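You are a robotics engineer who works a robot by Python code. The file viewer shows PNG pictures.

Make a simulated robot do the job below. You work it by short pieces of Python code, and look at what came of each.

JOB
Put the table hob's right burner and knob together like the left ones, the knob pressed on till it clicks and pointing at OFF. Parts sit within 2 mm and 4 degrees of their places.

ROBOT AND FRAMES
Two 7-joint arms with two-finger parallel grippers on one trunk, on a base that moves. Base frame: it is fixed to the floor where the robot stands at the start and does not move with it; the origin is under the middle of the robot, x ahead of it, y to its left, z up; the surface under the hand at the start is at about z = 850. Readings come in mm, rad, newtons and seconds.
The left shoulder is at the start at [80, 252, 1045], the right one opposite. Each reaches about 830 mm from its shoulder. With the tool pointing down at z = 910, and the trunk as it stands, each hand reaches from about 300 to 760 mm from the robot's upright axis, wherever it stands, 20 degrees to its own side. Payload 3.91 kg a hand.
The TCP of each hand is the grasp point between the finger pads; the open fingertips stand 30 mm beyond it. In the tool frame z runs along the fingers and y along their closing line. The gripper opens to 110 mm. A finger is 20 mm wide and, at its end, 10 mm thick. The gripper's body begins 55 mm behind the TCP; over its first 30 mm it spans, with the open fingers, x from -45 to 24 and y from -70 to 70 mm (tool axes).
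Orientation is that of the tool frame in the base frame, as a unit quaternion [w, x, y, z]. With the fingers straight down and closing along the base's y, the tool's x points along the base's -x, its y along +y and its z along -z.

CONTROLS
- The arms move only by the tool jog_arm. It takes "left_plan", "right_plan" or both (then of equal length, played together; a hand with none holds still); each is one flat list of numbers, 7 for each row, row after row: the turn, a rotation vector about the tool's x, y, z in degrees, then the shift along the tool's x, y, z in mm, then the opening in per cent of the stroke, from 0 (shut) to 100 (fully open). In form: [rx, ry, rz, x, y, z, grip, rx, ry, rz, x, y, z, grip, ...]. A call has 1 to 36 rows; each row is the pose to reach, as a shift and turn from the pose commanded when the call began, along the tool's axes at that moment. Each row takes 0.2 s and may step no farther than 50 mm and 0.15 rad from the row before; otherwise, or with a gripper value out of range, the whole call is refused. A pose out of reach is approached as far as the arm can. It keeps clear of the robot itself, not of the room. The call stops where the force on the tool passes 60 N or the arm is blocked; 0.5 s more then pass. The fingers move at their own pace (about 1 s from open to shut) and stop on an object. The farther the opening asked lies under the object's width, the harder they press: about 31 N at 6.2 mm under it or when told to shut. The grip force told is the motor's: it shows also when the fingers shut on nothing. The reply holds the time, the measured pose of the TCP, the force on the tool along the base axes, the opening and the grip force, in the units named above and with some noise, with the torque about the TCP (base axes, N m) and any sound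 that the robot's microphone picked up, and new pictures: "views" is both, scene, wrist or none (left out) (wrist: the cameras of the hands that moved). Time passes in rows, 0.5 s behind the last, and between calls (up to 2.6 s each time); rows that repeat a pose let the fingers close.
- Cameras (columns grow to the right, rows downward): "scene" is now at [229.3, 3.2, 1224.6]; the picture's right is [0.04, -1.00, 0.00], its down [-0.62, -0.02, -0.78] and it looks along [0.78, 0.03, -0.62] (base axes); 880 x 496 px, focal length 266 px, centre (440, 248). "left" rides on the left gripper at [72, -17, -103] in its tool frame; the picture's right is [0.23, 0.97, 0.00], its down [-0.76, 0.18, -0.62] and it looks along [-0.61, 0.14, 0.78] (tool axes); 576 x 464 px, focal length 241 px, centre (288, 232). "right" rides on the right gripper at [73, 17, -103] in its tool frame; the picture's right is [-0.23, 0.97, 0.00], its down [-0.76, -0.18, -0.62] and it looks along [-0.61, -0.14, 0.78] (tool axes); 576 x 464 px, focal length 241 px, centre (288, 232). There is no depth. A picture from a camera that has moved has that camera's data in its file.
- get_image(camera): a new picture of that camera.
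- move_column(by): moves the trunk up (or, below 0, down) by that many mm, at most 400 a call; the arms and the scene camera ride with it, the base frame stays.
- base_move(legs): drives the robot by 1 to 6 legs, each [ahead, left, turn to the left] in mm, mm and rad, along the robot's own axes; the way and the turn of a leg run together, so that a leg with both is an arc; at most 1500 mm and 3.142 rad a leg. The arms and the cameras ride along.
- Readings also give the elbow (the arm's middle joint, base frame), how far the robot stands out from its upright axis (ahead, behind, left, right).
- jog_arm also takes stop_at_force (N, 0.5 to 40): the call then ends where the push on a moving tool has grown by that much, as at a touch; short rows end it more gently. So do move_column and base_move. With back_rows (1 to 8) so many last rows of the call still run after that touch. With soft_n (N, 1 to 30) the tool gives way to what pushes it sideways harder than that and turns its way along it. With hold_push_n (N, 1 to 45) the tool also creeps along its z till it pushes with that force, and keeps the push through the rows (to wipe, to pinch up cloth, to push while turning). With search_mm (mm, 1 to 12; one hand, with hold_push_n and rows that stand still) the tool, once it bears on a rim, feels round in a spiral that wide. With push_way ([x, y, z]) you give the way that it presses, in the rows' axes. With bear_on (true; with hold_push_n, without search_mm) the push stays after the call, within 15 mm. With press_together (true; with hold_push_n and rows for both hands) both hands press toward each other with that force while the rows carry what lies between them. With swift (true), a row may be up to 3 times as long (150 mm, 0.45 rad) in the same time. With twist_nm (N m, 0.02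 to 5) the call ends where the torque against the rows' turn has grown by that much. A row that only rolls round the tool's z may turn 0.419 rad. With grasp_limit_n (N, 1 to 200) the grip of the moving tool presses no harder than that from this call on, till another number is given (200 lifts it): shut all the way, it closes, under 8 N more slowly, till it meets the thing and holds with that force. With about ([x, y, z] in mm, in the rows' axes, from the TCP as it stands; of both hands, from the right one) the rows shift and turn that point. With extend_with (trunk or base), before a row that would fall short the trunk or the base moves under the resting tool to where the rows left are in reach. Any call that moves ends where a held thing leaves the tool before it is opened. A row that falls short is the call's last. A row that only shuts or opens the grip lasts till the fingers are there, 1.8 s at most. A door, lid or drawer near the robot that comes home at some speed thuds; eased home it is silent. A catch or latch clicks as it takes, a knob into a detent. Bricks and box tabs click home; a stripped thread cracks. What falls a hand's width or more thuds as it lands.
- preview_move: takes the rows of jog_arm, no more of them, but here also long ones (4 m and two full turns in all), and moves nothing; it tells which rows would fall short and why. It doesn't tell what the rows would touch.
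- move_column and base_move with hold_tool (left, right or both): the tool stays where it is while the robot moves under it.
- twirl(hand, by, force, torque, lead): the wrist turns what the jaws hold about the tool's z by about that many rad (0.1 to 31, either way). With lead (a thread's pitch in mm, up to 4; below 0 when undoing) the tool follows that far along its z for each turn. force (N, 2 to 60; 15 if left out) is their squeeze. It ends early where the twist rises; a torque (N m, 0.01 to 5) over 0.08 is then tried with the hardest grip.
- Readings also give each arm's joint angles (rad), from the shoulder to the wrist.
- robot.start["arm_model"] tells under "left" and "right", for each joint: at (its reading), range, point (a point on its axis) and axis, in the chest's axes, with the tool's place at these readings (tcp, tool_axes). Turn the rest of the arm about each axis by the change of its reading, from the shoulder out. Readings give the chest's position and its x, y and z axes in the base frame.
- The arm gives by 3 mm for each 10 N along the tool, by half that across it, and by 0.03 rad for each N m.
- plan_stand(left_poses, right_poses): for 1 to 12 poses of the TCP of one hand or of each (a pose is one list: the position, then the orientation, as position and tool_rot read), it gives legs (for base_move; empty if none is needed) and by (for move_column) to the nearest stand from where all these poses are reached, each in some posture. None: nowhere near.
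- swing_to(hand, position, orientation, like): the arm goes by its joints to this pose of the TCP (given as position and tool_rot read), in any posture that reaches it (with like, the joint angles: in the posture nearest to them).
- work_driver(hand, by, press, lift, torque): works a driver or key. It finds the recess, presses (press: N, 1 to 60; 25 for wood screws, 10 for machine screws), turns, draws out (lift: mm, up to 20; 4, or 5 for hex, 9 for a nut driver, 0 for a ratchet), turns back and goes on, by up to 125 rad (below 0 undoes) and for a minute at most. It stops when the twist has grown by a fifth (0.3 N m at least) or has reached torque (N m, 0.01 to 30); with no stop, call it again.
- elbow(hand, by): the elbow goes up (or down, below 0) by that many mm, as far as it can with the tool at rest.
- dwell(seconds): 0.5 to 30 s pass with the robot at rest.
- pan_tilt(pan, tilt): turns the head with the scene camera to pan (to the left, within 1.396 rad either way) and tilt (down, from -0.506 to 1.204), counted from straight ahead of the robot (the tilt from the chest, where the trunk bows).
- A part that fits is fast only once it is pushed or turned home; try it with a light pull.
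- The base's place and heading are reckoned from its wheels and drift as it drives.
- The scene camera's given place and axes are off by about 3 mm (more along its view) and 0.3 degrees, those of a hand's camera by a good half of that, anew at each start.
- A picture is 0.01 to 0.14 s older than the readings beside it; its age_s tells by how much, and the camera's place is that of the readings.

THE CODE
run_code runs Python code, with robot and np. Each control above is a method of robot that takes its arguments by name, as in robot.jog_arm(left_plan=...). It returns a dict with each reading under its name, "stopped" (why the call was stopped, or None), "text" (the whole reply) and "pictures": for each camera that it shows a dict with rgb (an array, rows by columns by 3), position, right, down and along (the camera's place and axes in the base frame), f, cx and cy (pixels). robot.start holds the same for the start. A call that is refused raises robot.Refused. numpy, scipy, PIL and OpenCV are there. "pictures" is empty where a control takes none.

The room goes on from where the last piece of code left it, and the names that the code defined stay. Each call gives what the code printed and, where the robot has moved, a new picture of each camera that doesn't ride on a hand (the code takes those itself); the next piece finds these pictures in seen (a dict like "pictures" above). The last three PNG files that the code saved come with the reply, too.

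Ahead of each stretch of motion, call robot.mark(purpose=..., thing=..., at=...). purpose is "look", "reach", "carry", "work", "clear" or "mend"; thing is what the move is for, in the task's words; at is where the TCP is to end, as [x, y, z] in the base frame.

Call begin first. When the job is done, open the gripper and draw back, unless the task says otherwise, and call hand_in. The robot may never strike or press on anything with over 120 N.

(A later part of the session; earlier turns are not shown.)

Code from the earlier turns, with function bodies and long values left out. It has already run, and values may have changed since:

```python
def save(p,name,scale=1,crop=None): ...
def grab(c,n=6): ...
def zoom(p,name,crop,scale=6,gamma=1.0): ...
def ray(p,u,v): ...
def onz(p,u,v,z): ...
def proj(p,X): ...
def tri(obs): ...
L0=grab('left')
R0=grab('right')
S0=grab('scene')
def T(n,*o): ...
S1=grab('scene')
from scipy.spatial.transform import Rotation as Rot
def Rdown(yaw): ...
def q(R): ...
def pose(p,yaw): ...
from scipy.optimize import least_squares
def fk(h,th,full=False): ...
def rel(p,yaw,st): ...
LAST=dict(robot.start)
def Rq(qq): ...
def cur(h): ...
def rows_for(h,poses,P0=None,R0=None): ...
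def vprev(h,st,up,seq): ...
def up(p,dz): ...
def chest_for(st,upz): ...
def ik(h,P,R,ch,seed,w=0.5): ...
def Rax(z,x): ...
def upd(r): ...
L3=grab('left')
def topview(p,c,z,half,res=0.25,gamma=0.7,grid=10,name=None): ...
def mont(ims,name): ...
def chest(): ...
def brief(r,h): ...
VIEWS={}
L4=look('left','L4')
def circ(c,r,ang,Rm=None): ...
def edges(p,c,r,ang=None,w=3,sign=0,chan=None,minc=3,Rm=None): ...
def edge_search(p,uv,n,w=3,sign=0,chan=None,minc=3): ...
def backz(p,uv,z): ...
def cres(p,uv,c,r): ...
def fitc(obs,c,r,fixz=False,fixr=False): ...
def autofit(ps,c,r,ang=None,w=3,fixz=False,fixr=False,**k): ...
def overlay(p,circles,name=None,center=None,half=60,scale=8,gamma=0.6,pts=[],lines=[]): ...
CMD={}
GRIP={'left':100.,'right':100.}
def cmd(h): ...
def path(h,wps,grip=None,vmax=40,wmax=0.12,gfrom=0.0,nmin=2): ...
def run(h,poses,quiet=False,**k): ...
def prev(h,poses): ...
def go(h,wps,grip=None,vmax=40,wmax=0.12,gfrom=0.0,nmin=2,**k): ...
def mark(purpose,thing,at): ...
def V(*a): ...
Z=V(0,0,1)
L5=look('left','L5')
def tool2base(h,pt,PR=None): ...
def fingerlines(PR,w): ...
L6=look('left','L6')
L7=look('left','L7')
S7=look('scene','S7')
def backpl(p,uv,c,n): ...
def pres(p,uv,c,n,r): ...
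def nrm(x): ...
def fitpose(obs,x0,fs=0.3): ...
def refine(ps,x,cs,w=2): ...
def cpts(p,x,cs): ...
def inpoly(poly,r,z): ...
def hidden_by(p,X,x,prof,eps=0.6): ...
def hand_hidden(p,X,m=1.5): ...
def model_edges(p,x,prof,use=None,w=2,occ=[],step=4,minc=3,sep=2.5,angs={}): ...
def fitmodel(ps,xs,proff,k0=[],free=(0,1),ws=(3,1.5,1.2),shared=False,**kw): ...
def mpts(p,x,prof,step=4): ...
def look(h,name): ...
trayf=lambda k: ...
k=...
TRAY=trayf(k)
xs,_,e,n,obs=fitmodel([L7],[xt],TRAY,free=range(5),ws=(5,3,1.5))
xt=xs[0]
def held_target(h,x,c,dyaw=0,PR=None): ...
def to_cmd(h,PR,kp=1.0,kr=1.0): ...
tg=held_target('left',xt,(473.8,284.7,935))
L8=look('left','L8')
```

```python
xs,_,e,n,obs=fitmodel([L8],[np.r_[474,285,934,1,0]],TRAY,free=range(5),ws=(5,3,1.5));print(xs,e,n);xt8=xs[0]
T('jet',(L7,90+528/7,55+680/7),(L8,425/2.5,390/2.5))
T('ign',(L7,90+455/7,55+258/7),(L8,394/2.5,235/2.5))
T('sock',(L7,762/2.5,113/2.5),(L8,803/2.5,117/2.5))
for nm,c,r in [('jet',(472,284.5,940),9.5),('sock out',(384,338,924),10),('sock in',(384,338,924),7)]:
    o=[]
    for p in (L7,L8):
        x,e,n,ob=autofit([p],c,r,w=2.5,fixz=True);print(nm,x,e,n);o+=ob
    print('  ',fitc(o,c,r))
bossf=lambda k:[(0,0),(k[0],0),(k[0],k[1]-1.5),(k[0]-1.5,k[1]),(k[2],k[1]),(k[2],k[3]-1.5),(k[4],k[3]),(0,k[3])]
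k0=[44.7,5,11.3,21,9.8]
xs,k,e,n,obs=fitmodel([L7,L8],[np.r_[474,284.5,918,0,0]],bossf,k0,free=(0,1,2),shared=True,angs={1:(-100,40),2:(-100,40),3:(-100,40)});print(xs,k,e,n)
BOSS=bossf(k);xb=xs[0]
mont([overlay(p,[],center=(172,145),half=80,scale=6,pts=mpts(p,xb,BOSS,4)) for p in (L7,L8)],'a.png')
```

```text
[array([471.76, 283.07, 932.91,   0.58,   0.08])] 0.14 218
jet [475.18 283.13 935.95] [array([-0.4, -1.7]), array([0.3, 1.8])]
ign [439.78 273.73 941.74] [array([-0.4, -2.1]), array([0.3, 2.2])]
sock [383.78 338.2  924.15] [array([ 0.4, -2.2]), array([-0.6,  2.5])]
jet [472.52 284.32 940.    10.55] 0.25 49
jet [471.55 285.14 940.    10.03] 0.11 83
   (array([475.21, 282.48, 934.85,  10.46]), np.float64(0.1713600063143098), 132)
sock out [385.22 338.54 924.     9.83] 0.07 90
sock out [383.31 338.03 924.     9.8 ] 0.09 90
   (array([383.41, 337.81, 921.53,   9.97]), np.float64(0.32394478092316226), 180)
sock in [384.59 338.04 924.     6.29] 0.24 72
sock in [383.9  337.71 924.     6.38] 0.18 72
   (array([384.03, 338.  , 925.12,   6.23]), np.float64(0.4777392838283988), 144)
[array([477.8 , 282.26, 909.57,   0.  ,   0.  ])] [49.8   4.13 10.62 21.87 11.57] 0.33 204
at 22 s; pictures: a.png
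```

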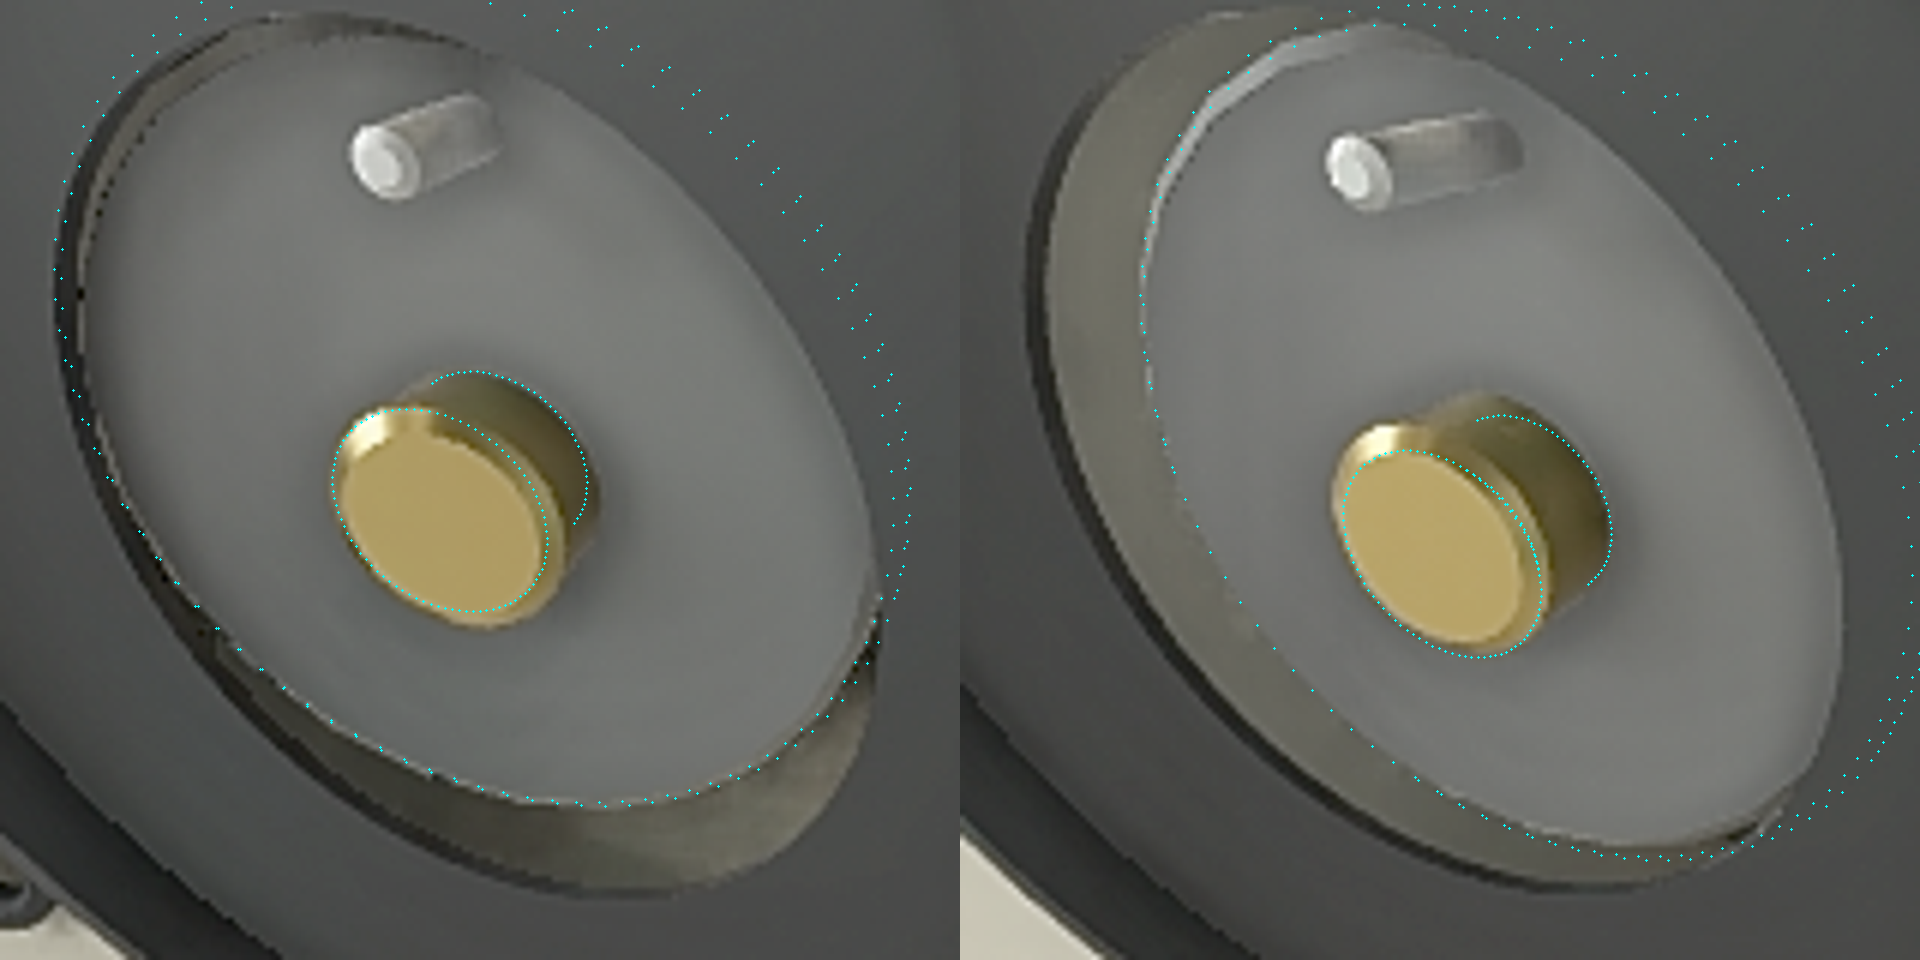

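```python
for n in ['L4','L5','L6','L7','L8']:
    p=VIEWS[n];P,R=p['tcp'];print(n,p['position'],R.inv().apply(p['position']-P),np.round(R.inv().apply(p['along']),4).tolist(),p['age_s'])
for i in range(4):
    r=robot.get_image(camera='left');p=r['pictures']['left'];print(p['position'],np.round(p['along'],4).tolist(),p['age_s'],autofit([p],(384,338,924),10,w=2.5,fixz=True)[:3])
print(r.keys(),r['text'])
```

```text
L4 [ 533.9  451.2 1152.7] [  72.77  -17.74 -103.55] [-0.6062, 0.138, 0.7832] 0.032
L5 [ 588.8  487.6 1023. ] [  72.6   -18.12 -102.65] [-0.606, 0.1438, 0.7823] 0.035
L6 [588.4 483.7 987.3] [  71.73  -16.63 -101.26] [-0.6086, 0.142, 0.7807] 0.018
L7 [ 386.8  328.1 1094.4] [  71.15  -15.71 -104.64] [-0.6064, 0.1401, 0.7827] 0.041
L8 [ 378.5  351.6 1070.5] [  73.4  -16.1 -102.6] [-0.6075, 0.1415, 0.7816] 0.03
[ 378.5  351.6 1070.5] [0.6038, 0.1304, -0.7864] 0.03 (array([383.31, 338.03, 924.  ,   9.8 ]), np.float64(0.1), 90)
[ 378.5  351.6 1070.5] [0.6038, 0.1304, -0.7864] 0.03 (array([383.31, 338.02, 924.  ,   9.8 ]), np.float64(0.09), 90)
[ 378.5  351.6 1070.5] [0.6038, 0.1304, -0.7864] 0.03 (array([383.31, 338.02, 924.  ,   9.8 ]), np.float64(0.11), 90)
[ 378.5  351.6 1070.5] [0.6038, 0.1304, -0.7864] 0.03 (array([383.31, 338.03, 924.  ,   9.8 ]), np.float64(0.09), 90)
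dict_keys(['stopped', 'text', 'taken', 'pictures']) taken
at 22 s; pictures: none, as the robot has not moved
```

```python
MOUNT={}
def mount_from(names):
    ts=[];Rs=[]
    for n in names:
        p=VIEWS[n];P,R=p['tcp'];ts.append(R.inv().apply(p.get('pos0',p['position'])-P))
        Rs.append(R.inv()*Rot.from_matrix(p.get('ax0',np.c_[p['right'],p['down'],p['along']])))
    return np.mean(ts,0),Rot.concatenate(Rs).mean()
MOUNT['left']=mount_from(['L4','L5','L6','L7','L8']);print(MOUNT['left'][0])
def remount(p):
    p=dict(p);t,Rm=MOUNT[p['cam']];P,R=p['tcp'];M=(R*Rm).as_matrix()
    p.update(position=P+R.apply(t),right=M[:,0],down=M[:,1],along=M[:,2]);return p
for nm,f in [('given',lambda p:p),('tcp',remount)]:
    print(nm)
    a,b=f(L7),f(L8)
    T('jet',(a,90+528/7,55+680/7),(b,425/2.5,390/2.5));T('ign',(a,90+455/7,55+258/7),(b,394/2.5,235/2.5));T('sock',(a,762/2.5,113/2.5),(b,803/2.5,117/2.5))
    for p in (L4,L5,L6): print(autofit([f(p)],(641.5,607,873),11.3,w=4,fixz=True)[:3])
    for p in (L4,L5): print(fitmodel([f(p)],[np.r_[675,440,850,0,0]],TRAY)[0])
```

```text
[  72.33  -16.86 -102.94]
given
jet [475.18 283.13 935.95] [array([-0.4, -1.7]), array([0.3, 1.8])]
ign [439.78 273.73 941.74] [array([-0.4, -2.1]), array([0.3, 2.2])]
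sock [383.78 338.2  924.15] [array([ 0.4, -2.2]), array([-0.6,  2.5])]
(array([643.05, 607.03, 873.  ,  12.06]), np.float64(0.07), 90)
(array([643.22, 605.39, 873.  ,  12.13]), np.float64(0.07), 90)
(array([643.34, 606.15, 873.  ,  12.09]), np.float64(0.09), 90)
[array([674.94, 440.49, 850.  ,   0.  ,   0.  ])]
[array([675.44, 439.43, 850.  ,   0.  ,   0.  ])]
tcp
jet [471.91 284.39 940.85] [array([0.1, 0.4]), array([-0.1, -0.4])]
ign [437.94 275.19 946.18] [array([0.1, 0.5]), array([-0.1, -0.5])]
sock [383.98 337.26 923.77] [array([-0. ,  0.1]), array([ 0. , -0.1])]
(array([643.05, 608.84, 873.  ,  12.08]), np.float64(0.09), 90)
(array([643.71, 606.49, 873.  ,  12.15]), np.float64(0.09), 90)
(array([643.29, 607.07, 873.  ,  12.22]), np.float64(0.1), 90)
[array([675.2 , 442.58, 850.  ,   0.  ,   0.  ])]
[array([675.72, 439.93, 850.  ,   0.  ,   0.  ])]
at 22 s; pictures: none, as the robot has not moved
```

```python
for z0 in (917,919,921):
  for p,xo in ((L7,xt),(L8,xt8)):
    J=onz(p,*((90+528/7,55+680/7) if p is L7 else (425/2.5,390/2.5)),z0+22)
    xs,k,e,n,obs=fitmodel([p],[np.r_[J[0],J[1],z0,0,0]],bossf,[44.7,6,11.5,22,9.8],ws=(2,1.2,1),occ=[(xo,TRAY)],sep=1.5,minc=2);print(z0,J,xs,k,e,n)
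    if z0==919: p['fit']=(xs[0],bossf(k))
mont([overlay(p,[],center=(172,145),half=80,scale=6,pts=mpts(p,*p['fit'],4)) for p in (L7,L8)],'a.png')
for nm,p,c in [('S0',S0,(469,286)),('S1',S1,(469,286)),('L0',L0,(473,286)),('R0',R0,(472,288)),('L3',L3,(472,285))]:
    print(nm,fitmodel([p],[np.r_[c,919,0,0]],lambda k:bossf([k[0],6,11.5,22,9.8]),[44.7],use=[1,2,3])[:4])
```

```text
917 [474.51 284.44 939.  ] [array([455.02, 294.63, 917.  ,   0.  ,   0.  ])] [35.09 45.72  9.42 57.11  7.79] 0.15 271
917 [471.92 284.32 939.  ] [array([450.55, 300.18, 917.  ,   0.  ,   0.  ])] [34.55 40.85  9.27 52.34  7.68] 0.13 254
919 [473.38 285.   941.  ] [array([454.27, 295.01, 919.  ,   0.  ,   0.  ])] [34.72 45.12  9.28 56.38  7.68] 0.15 275
919 [470.5  285.34 941.  ] [array([450.52, 300.21, 919.  ,   0.  ,   0.  ])] [34.54 38.9   9.26 50.39  7.68] 0.12 254
921 [472.25 285.56 943.  ] [array([455.49, 294.4 , 921.  ,   0.  ,   0.  ])] [35.34 40.79  9.47 52.23  7.82] 0.14 263
921 [469.08 286.36 943.  ] [array([450.53, 300.2 , 921.  ,   0.  ,   0.  ])] [34.55 36.89  9.26 48.38  7.68] 0.13 254
S0 ([array([468.44, 286.51, 919.  ,   0.  ,   0.  ])], array([44.81]), 0.1, 92)
S1 ([array([469.17, 283.37, 919.  ,   0.  ,   0.  ])], array([44.72]), 0.13, 91)
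L0 ([array([475.07, 286.53, 919.  ,   0.  ,   0.  ])], array([44.65]), 0.1, 86)
R0 ([array([469.66, 288.92, 919.  ,   0.  ,   0.  ])], array([44.87]), 0.1, 57)
L3 ([array([472.52, 285.1 , 919.  ,   0.  ,   0.  ])], array([44.66]), 0.09, 91)
at 22 s; pictures: a.png
```

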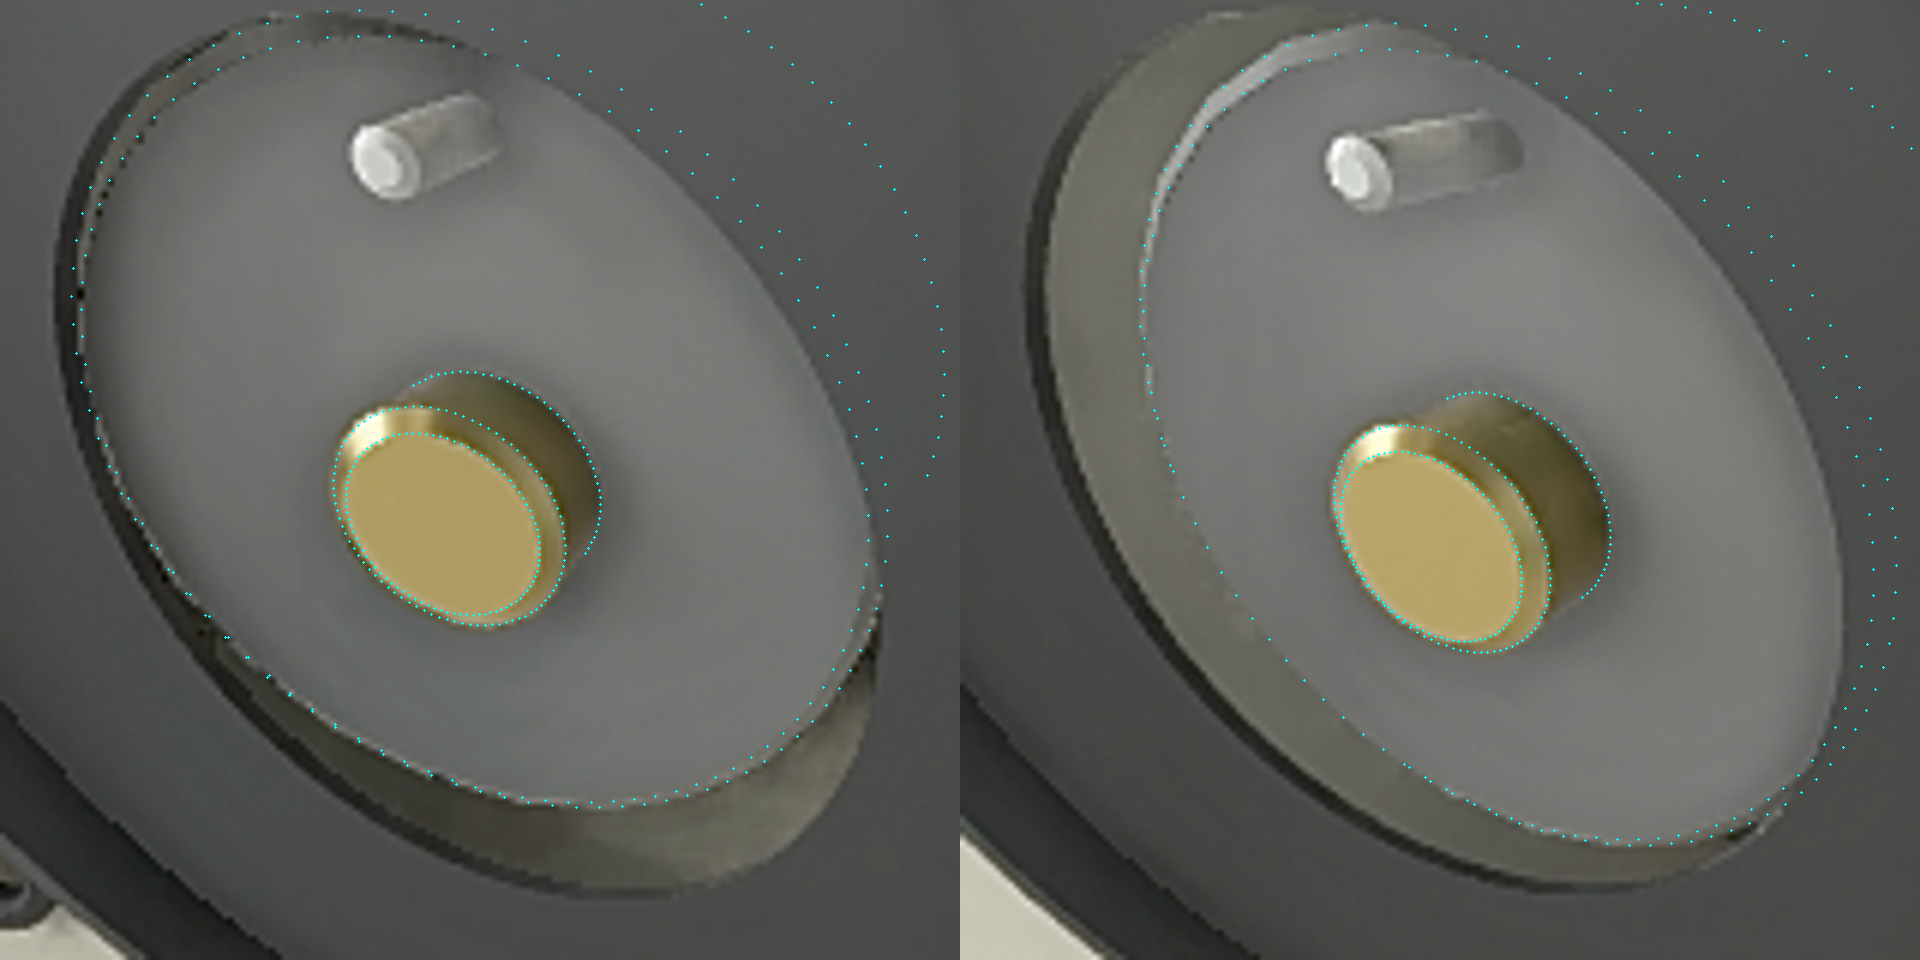

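```python
BOSS=[(0,0),(44.7,0),(44.7,4),(42.75,6),(11.95,6),(11.95,18.9),(9.95,20.8),(0,20.8)]
def rel_move(h,x,c,dyaw=0,level=True):
    """commanded pose after the rigid move that takes part pose x to level at c"""
    Pc,Rc=cmd(h);D=Rot.from_euler('z',dyaw,degrees=True)*(nrm(x).inv() if level else Rot.identity())
    return np.array(c,float)+D.apply(Pc-x[:3]),D*Rc
a=rel_move('left',xt8,(471.7,285.1,929));g=GRIP['left']
ps=[(a[0]-Z*d,a[1],g) for d in (0,2.5,5,7,8.5,10,11,12,13,14)]
r=run('left',ps,stop_at_force=3)
L9=look('left','L9');zoom(L9,'a.png',(0,0,340,280),4,0.6)
```

```text
clock: 23.8
left_position: [452.6, 366.7, 953.3]
left_tool_rot: [0.019, -0.122, 0.986, -0.11]
left_wrist_force: [-0.8, 0.0, 0.9]
left_moment: [0.07, 0.02, -0.04]
left_grip_width: 4.5
left_grasp_force: 31.3
left_joint angles: [1.506, 1.007, -1.543, 2.199, -1.775, 1.267, -1.906]
left joints allow a turn about the tool's z of: [1.047, -4.887]
chest position: [144.5, 98.0, 1237.7]
stopped in row 8 (left hand): the force on the tool changed by as much as was asked; the commanded pose now lies on the row's line, as far along as the tool got
stopped: stopped in row 8 (left hand): the force on the tool changed by as much as was asked; the commanded pose now lies on the row's line, as far along as the tool got
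err [ 0.67 -1.23  3.59] [-0.04 -0.04 -0.14] rows 10
at 24 s; pictures: scene, a.png
```

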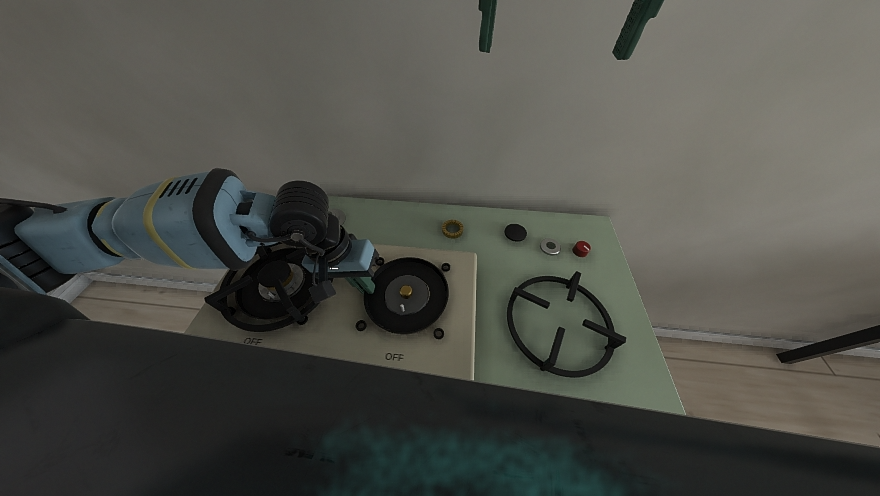

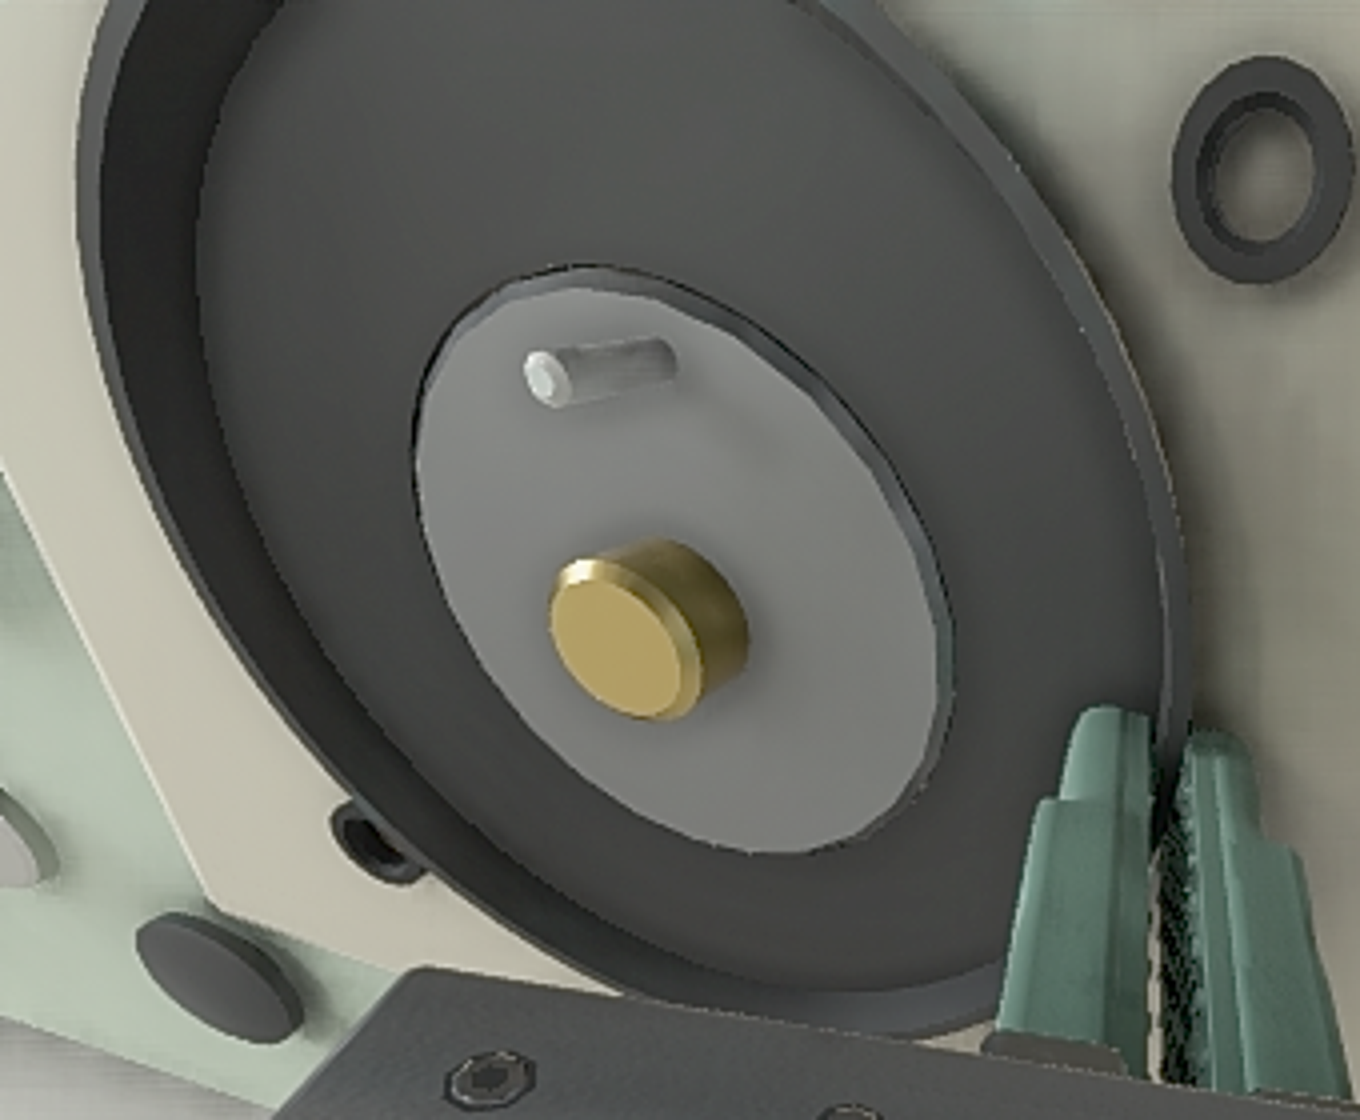

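```python
xs,_,e,n,obs=fitmodel([L9],[np.r_[472,285,919,0,0]],TRAY,free=range(5),use=[2,3,4],ws=(4,2,1.5));print('tray',xs,e,n);xt9=xs[0]
xs,_,e,n,obs=fitmodel([L9],[np.r_[472,285,919,0,0]],BOSS,free=range(3),use=[3,4,5,6],ws=(3,1.5,1),sep=1.5);print('boss',xs,e,n);xb9=xs[0]
P,R=L9['tcp'];print(R.inv().apply(L9['position']-P))
ignf=lambda k:[(0,0),(k[0],0),(k[0],k[1]-k[2]),(k[0]-k[2],k[1]),(0,k[1])]
zb=xb9[2]+6
I0=onz(L9,657/4,365/4,zb);print(I0)
xs,k,e,n,obs=fitmodel([L9],[np.r_[I0,0,0]],ignf,[3,21,1.2],ws=(2,1.2,1),sep=1.2,minc=2,step=10);print('ign',xs,k,e,n);xi=xs[0];IGN=ignf(k)
d=xi[:2]-xb9[:2];print(np.linalg.norm(d),np.degrees(np.arctan2(d[1],d[0]))%360)
overlay(L9,[],'a.png',center=(172,140),half=80,scale=7,pts=mpts(L9,xb9,BOSS)+mpts(L9,xi,IGN,15))
basef=lambda k:[(k[0],0),(k[1],0),(k[1],k[2]),(k[3],k[2]),(k[3],k[4]),(k[5],k[4]),(k[5],k[6]-1.5),(k[5]-1.5,k[6]),(k[0],k[6])]
k0=[12.4,41,3,28,14,20,21]
mont([overlay(p,[],center=proj(p,(643,606,860)),half=75,scale=6,gamma=.8,pts=mpts(p,np.r_[643.5,606.5,850,0,0],basef(k0))) for p in (L5,L6)],'b.png')
```

```text
tray [array([471.44, 284.21, 920.58,  -0.41,   0.06])] 0.18 96
boss [array([471.08, 284.46, 920.07,   0.  ,   0.  ])] 0.14 239
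[  73.92  -16.91 -103.11]
[436.91 275.64 926.07]
ign [array([436.27, 275.61, 926.07,   0.  ,   0.  ])] [ 2.86 21.81  1.27] 0.09 74
35.92377673476531 194.25395609504608
at 24 s; pictures: a.png, b.png
```

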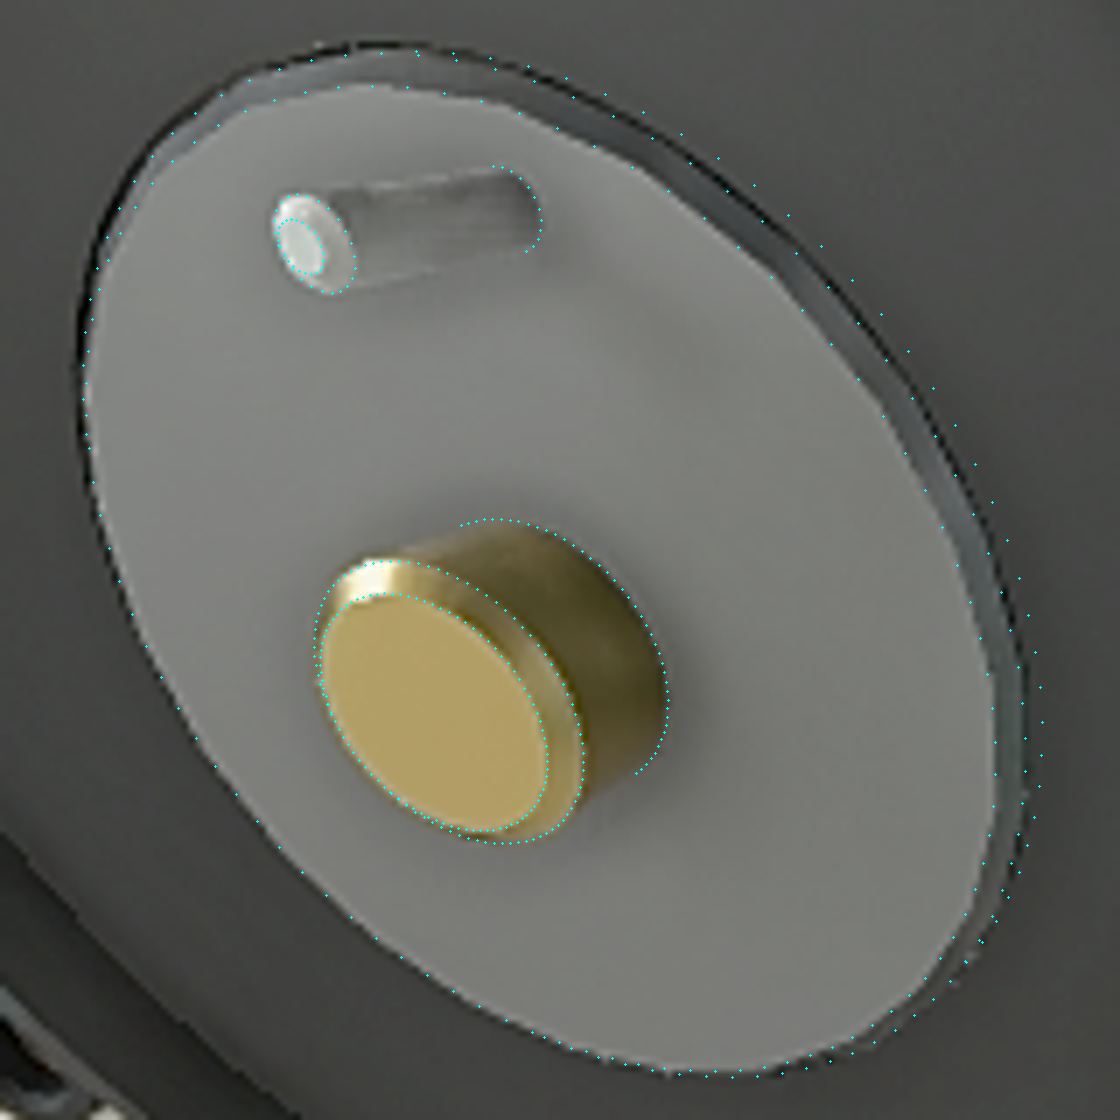

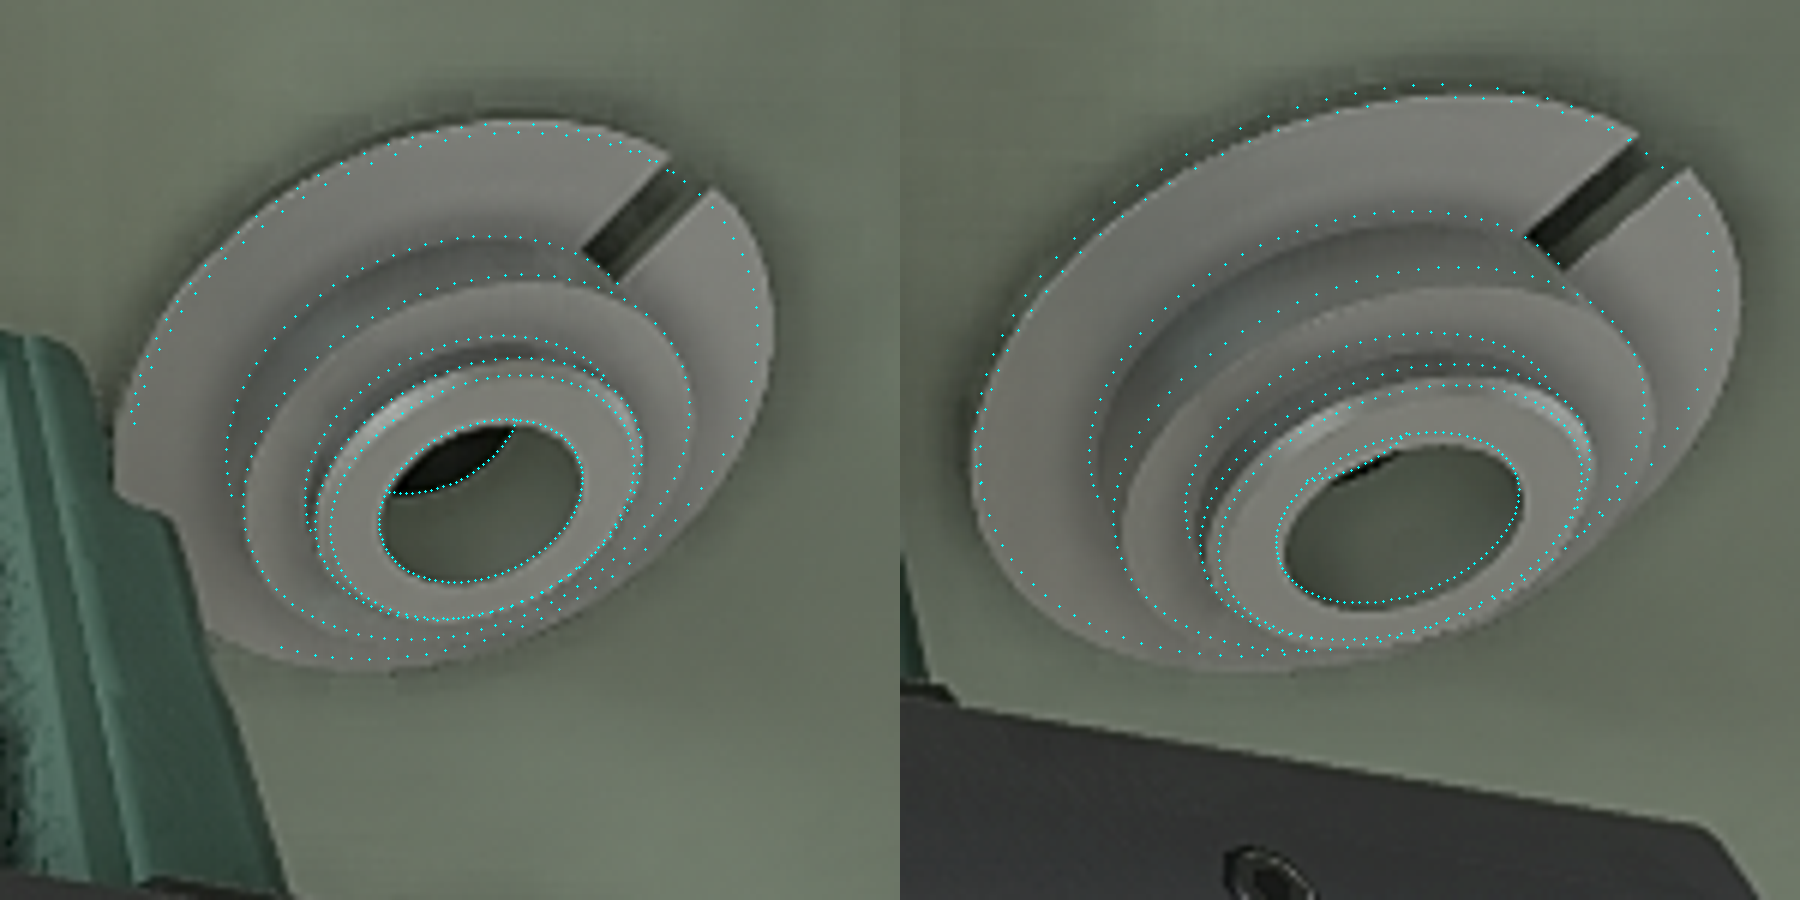

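```python
k0=[12.3,42.5,4,27.5,15.5,19.7,21.5]
xs,k,e,n,obs=fitmodel([L4,L5,L6],[np.r_[643.4,607.7,850,0,0],np.r_[643.7,606.3,850,0,0],np.r_[644,607.2,850,0,0]],basef,k0,ws=(2.5,1.5,1),minc=1.5,sep=1.8);print(xs,k,e,n)
BASE=basef(k);kb=k
def slotfit(p,x,a0,h,r0=30,r1=41,hw=3.3,w=2):
    Rm=nrm(x);n=Rm.apply(Z);c=x[:3]+n*h
    for it in range(3):
        u=Rm.apply([np.cos(np.radians(a0)),np.sin(np.radians(a0)),0]);v=np.cross(n,u);offs=[];E=[]
        for s in(-1,1):
            X=c+np.linspace(r0,r1,12)[:,None]*u+s*hw*v;uv=proj(p,X);t=proj(p,X+u)-uv;nn=np.c_[t[:,1],-t[:,0]];nn/=np.linalg.norm(nn,axis=1)[:,None]
            nn*=np.sign(((proj(p,X+s*v)-uv)*nn).sum(1))[:,None]
            e=edge_search(p,uv,nn,w=w if it else 4,sign=1,minc=1.5);E.append(e);Y,_=backpl(p,e,c,n);offs.append(np.median((Y-c)@v))
        hw=(offs[1]-offs[0])/2;a0+=np.degrees(np.mean(offs)/((r0+r1)/2))
    return a0,hw,E
for p,x in zip((L4,L5,L6),xs): print(slotfit(p,x,176,kb[2])[:2])
mont([overlay(p,[],center=proj(p,(643,606,860)),half=75,scale=6,gamma=.8,pts=mpts(p,x,BASE)+slotfit(p,x,176,kb[2])[2]) for p,x in zip((L5,L6),xs[1:])],'b.png')
```

```text
[array([643.66, 607.98, 850.  ,   0.  ,   0.  ]), array([643.84, 606.78, 850.  ,   0.  ,   0.  ]), array([644.27, 608.16, 850.  ,   0.  ,   0.  ])] [12.27 42.91  2.93 28.03 15.13 20.02 21.14] 0.12 1120
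(np.float64(176.5498342401893), np.float64(3.5223556678440113))
(np.float64(176.5257489287451), np.float64(3.7387926991544584))
(np.float64(176.45513582454814), np.float64(3.78026373852775))
at 24 s; pictures: b.png
```

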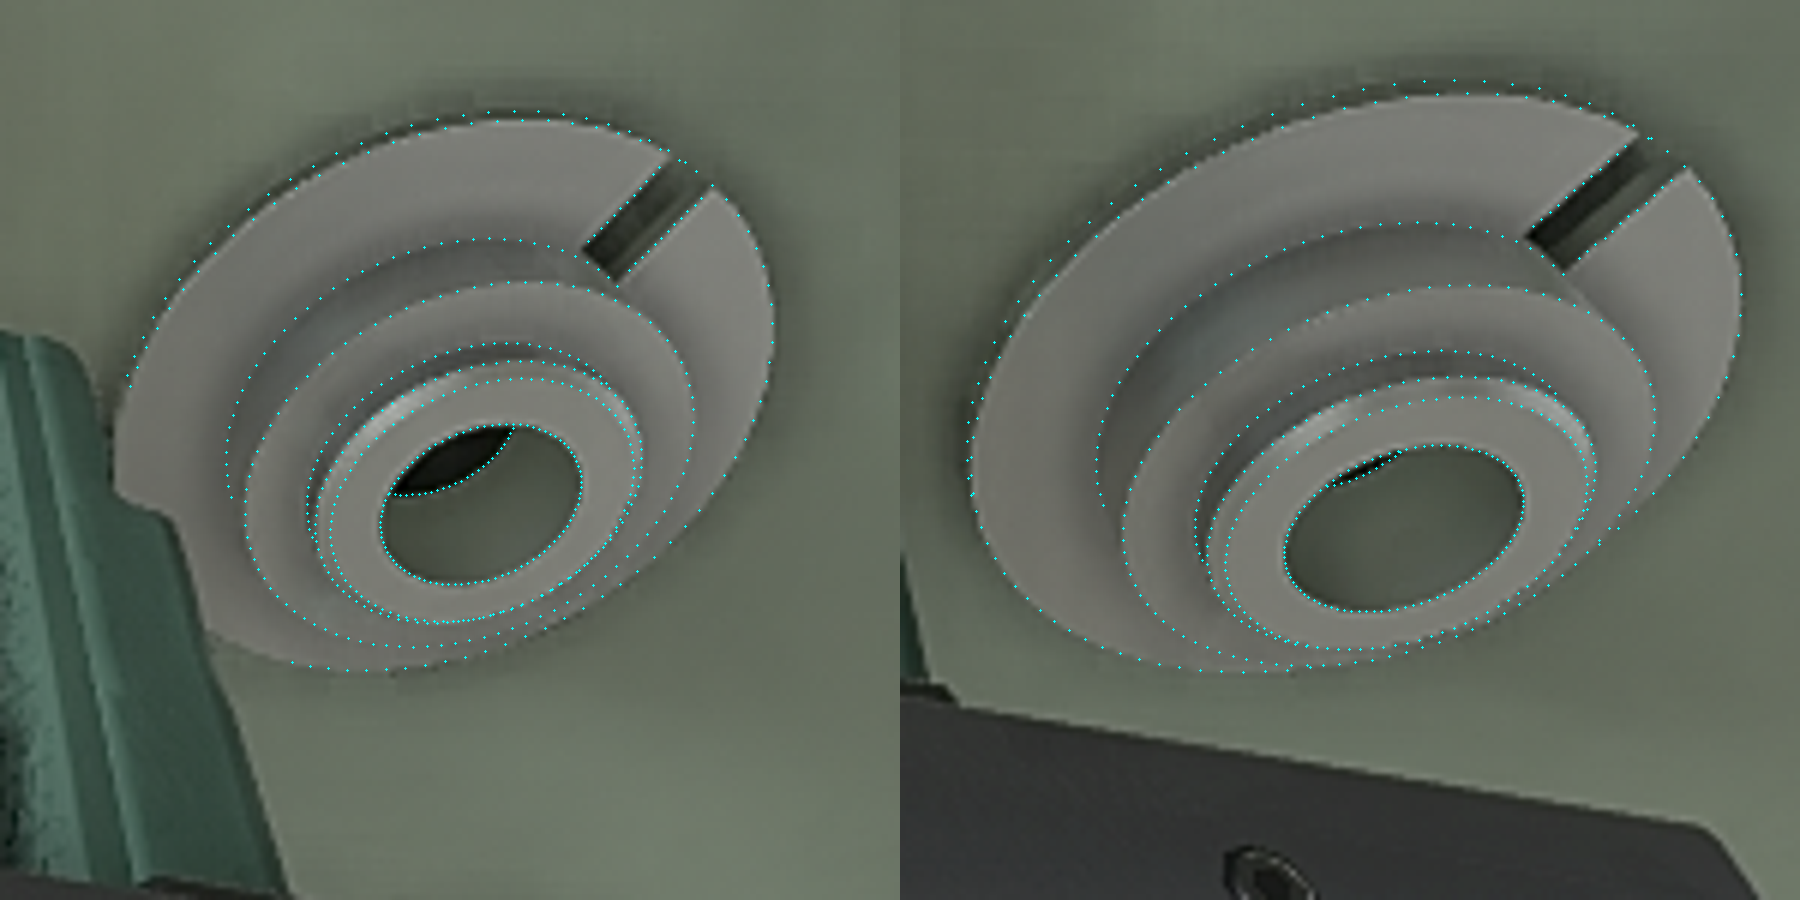

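```python
P,R=cur('left');CMD['left']=(P+V(-0.6,1.2,0),R)
P,R=cmd('left');upv=R.apply([0,0,-1])
mark('clear','drip tray',P+upv*25)
run('left',[(P,R,13)],quiet=True)
GB=V(643.9,607.5,885)
mark('reach','burner base',GB)
r=go('left',[(P+upv*28,R),(V(520,420,1030),Rdown(16)),(V(625,580,1000),Rdown(20)),(GB+Z*38,Rdown(20))],grip=68,gfrom=0.3,vmax=38)
L10=look('left','L10');zoom(L10,'a.png',(0,0,576,464),2,0.8)
xs,_,e,n,obs=fitmodel([L10],[np.r_[643.9,607.5,850,0,0]],BASE,ws=(4,2,1),minc=1.5,sep=1.8);print(xs,e,n,slotfit(L10,xs[0],176,3)[:2])
P,R=L10['tcp'];print(R.inv().apply(L10['position']-P))
```

```text
clock: 27.3
left_position: [643.8, 605.7, 922.3]
left_tool_rot: [-0.001, -0.174, 0.985, 0.002]
left_wrist_force: [-0.2, -0.3, 0.7]
left_moment: [0.01, 0.0, 0.0]
left_grip_width: 74.5
left_grasp_force: 0.2
left_joint angles: [1.573, 0.681, -1.511, 0.918, -1.667, 1.389, -2.752]
left joints allow a turn about the tool's z of: [0.175, -5.76]
chest position: [144.3, 98.1, 1237.8]
stopped: None
err [-0.1 -1.8 -0.7] [0.21 0.15 0.04] rows 13
[array([644.17, 607.52, 850.  ,   0.  ,   0.  ])] 0.21 405 (np.float64(176.53879765505582), np.float64(3.6979618872395212))
[  73.47  -17.94 -103.08]
at 27 s; pictures: scene, a.png
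```

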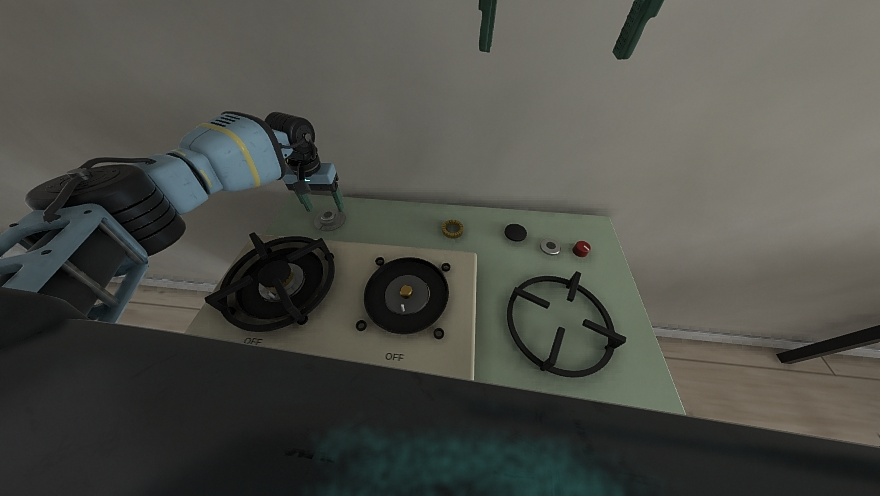

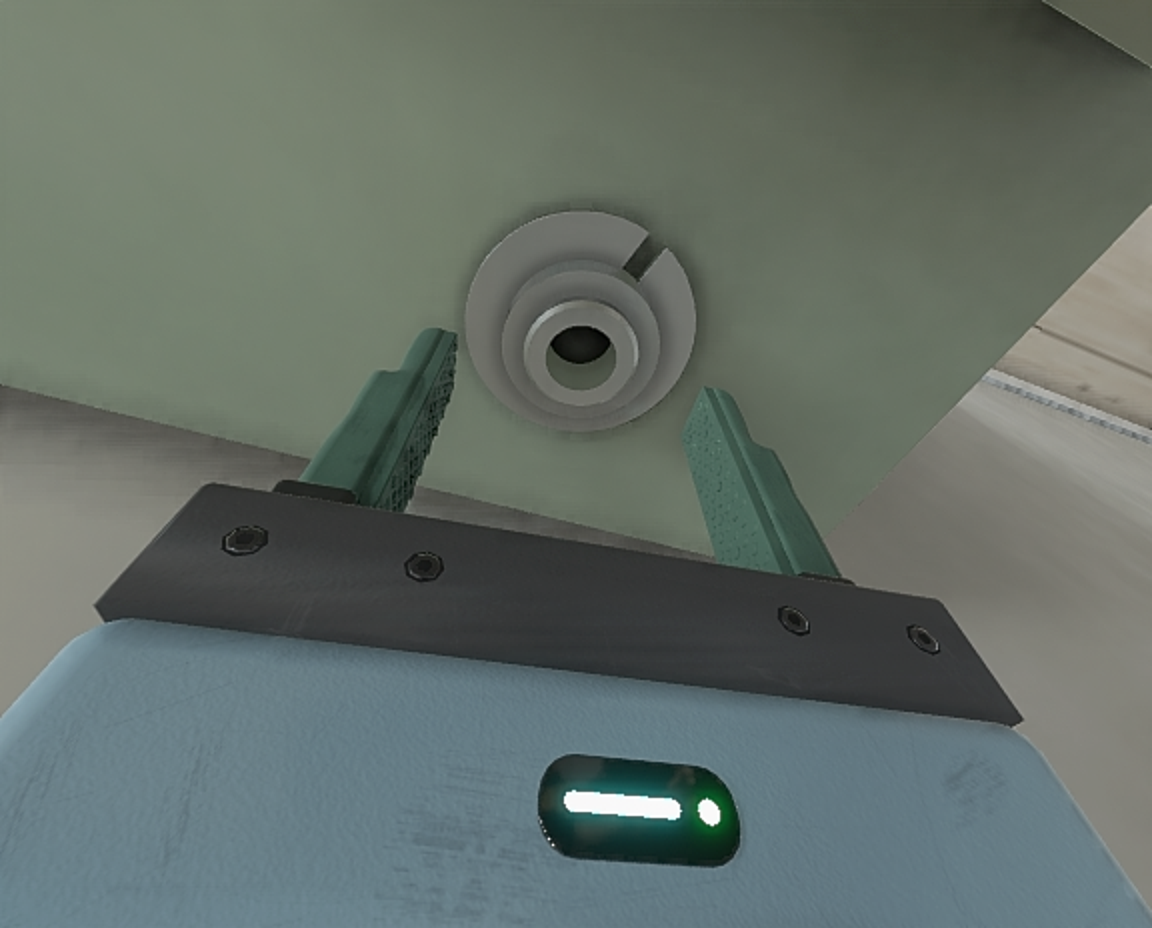

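```python
MOUNT['left']=(V(72.4,-17.05,-103),mount_from(['L4','L5','L6','L7','L8','L9','L10'])[1])
def camtcp(p):
    t,Rm=MOUNT[p['cam']];R=Rot.from_matrix(np.c_[p['right'],p['down'],p['along']])*Rm.inv()
    return np.array(p['position'])-R.apply(t),R
def look(h,name):
    p=grab(h);p['cam']=h
    if h!='scene':
        p['read']=cur(h);p['w']=LAST[h+'_grip_width'];p['tcp']=camtcp(p) if h in MOUNT else cur(h)
    VIEWS[name]=p;return p
Pc,Rc=cmd('left');Pi,_=camtcp(L10);print(Pi)
GB=V(644.1,607.5,885);tg=GB+(Pc-Pi)*V(0.7,0.7,0)
r=go('left',[(tg,Rdown(20))],vmax=14,stop_at_force=4)
if not r['stopped']:
    r=run('left',[(tg,Rdown(20),40)]*2)
L11=look('left','L11');zoom(L11,'a.png',(140,80,440,320),4,0.8)
xs,_,e,n,obs=fitmodel([L11],[np.r_[643.9,607.5,850,0,0]],BASE,free=range(5),ws=(4,2,1),minc=1.5,sep=1.8);print(xs,e,n,slotfit(L11,xs[0],176,3)[:2],L11['tcp'][0]);x11=xs[0]
```

```text
[643.27 604.75 922.59]
clock: 29.3
left_position: [642.4, 609.3, 885.4]
left_tool_rot: [0.0, -0.174, 0.985, 0.002]
left_wrist_force: [0.0, -0.1, 0.4]
left_moment: [-0.01, 0.0, -0.02]
left_grip_width: 74.5
left_grasp_force: 0.0
left_joint angles: [1.517, 0.642, -1.515, 0.834, -1.672, 1.325, -2.794]
left joints allow a turn about the tool's z of: [0.175, -5.76]
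chest position: [144.6, 98.1, 1237.8]
stopped: None
err [-2.14 -0.13  0.4 ] [0.23 0.04 0.04] rows 5
clock: 30.3
left_position: [642.4, 609.2, 885.5]
left_tool_rot: [0.0, -0.174, 0.985, 0.002]
left_wrist_force: [-1.4, -0.1, -0.8]
left_mean force: [0.01, 0.27, 0.18]
left_moment: [0.01, -0.02, -0.01]
left_grip_width: 54.8
left_grasp_force: 31.1
left_joint angles: [1.517, 0.642, -1.515, 0.834, -1.672, 1.325, -2.794]
left joints allow a turn about the tool's z of: [0.175, -5.76]
chest position: [144.5, 98.1, 1237.8]
stopped: None
err [-2.14 -0.23  0.5 ] [0.23 0.04 0.04] rows 2
[array([641.71, 609.95, 850.4 ,  -0.02,   0.1 ])] 0.12 355 (np.float64(176.81069386915684), np.float64(3.7014708223008093)) [641.63 609.17 885.21]
at 30 s; pictures: scene, a.png
```

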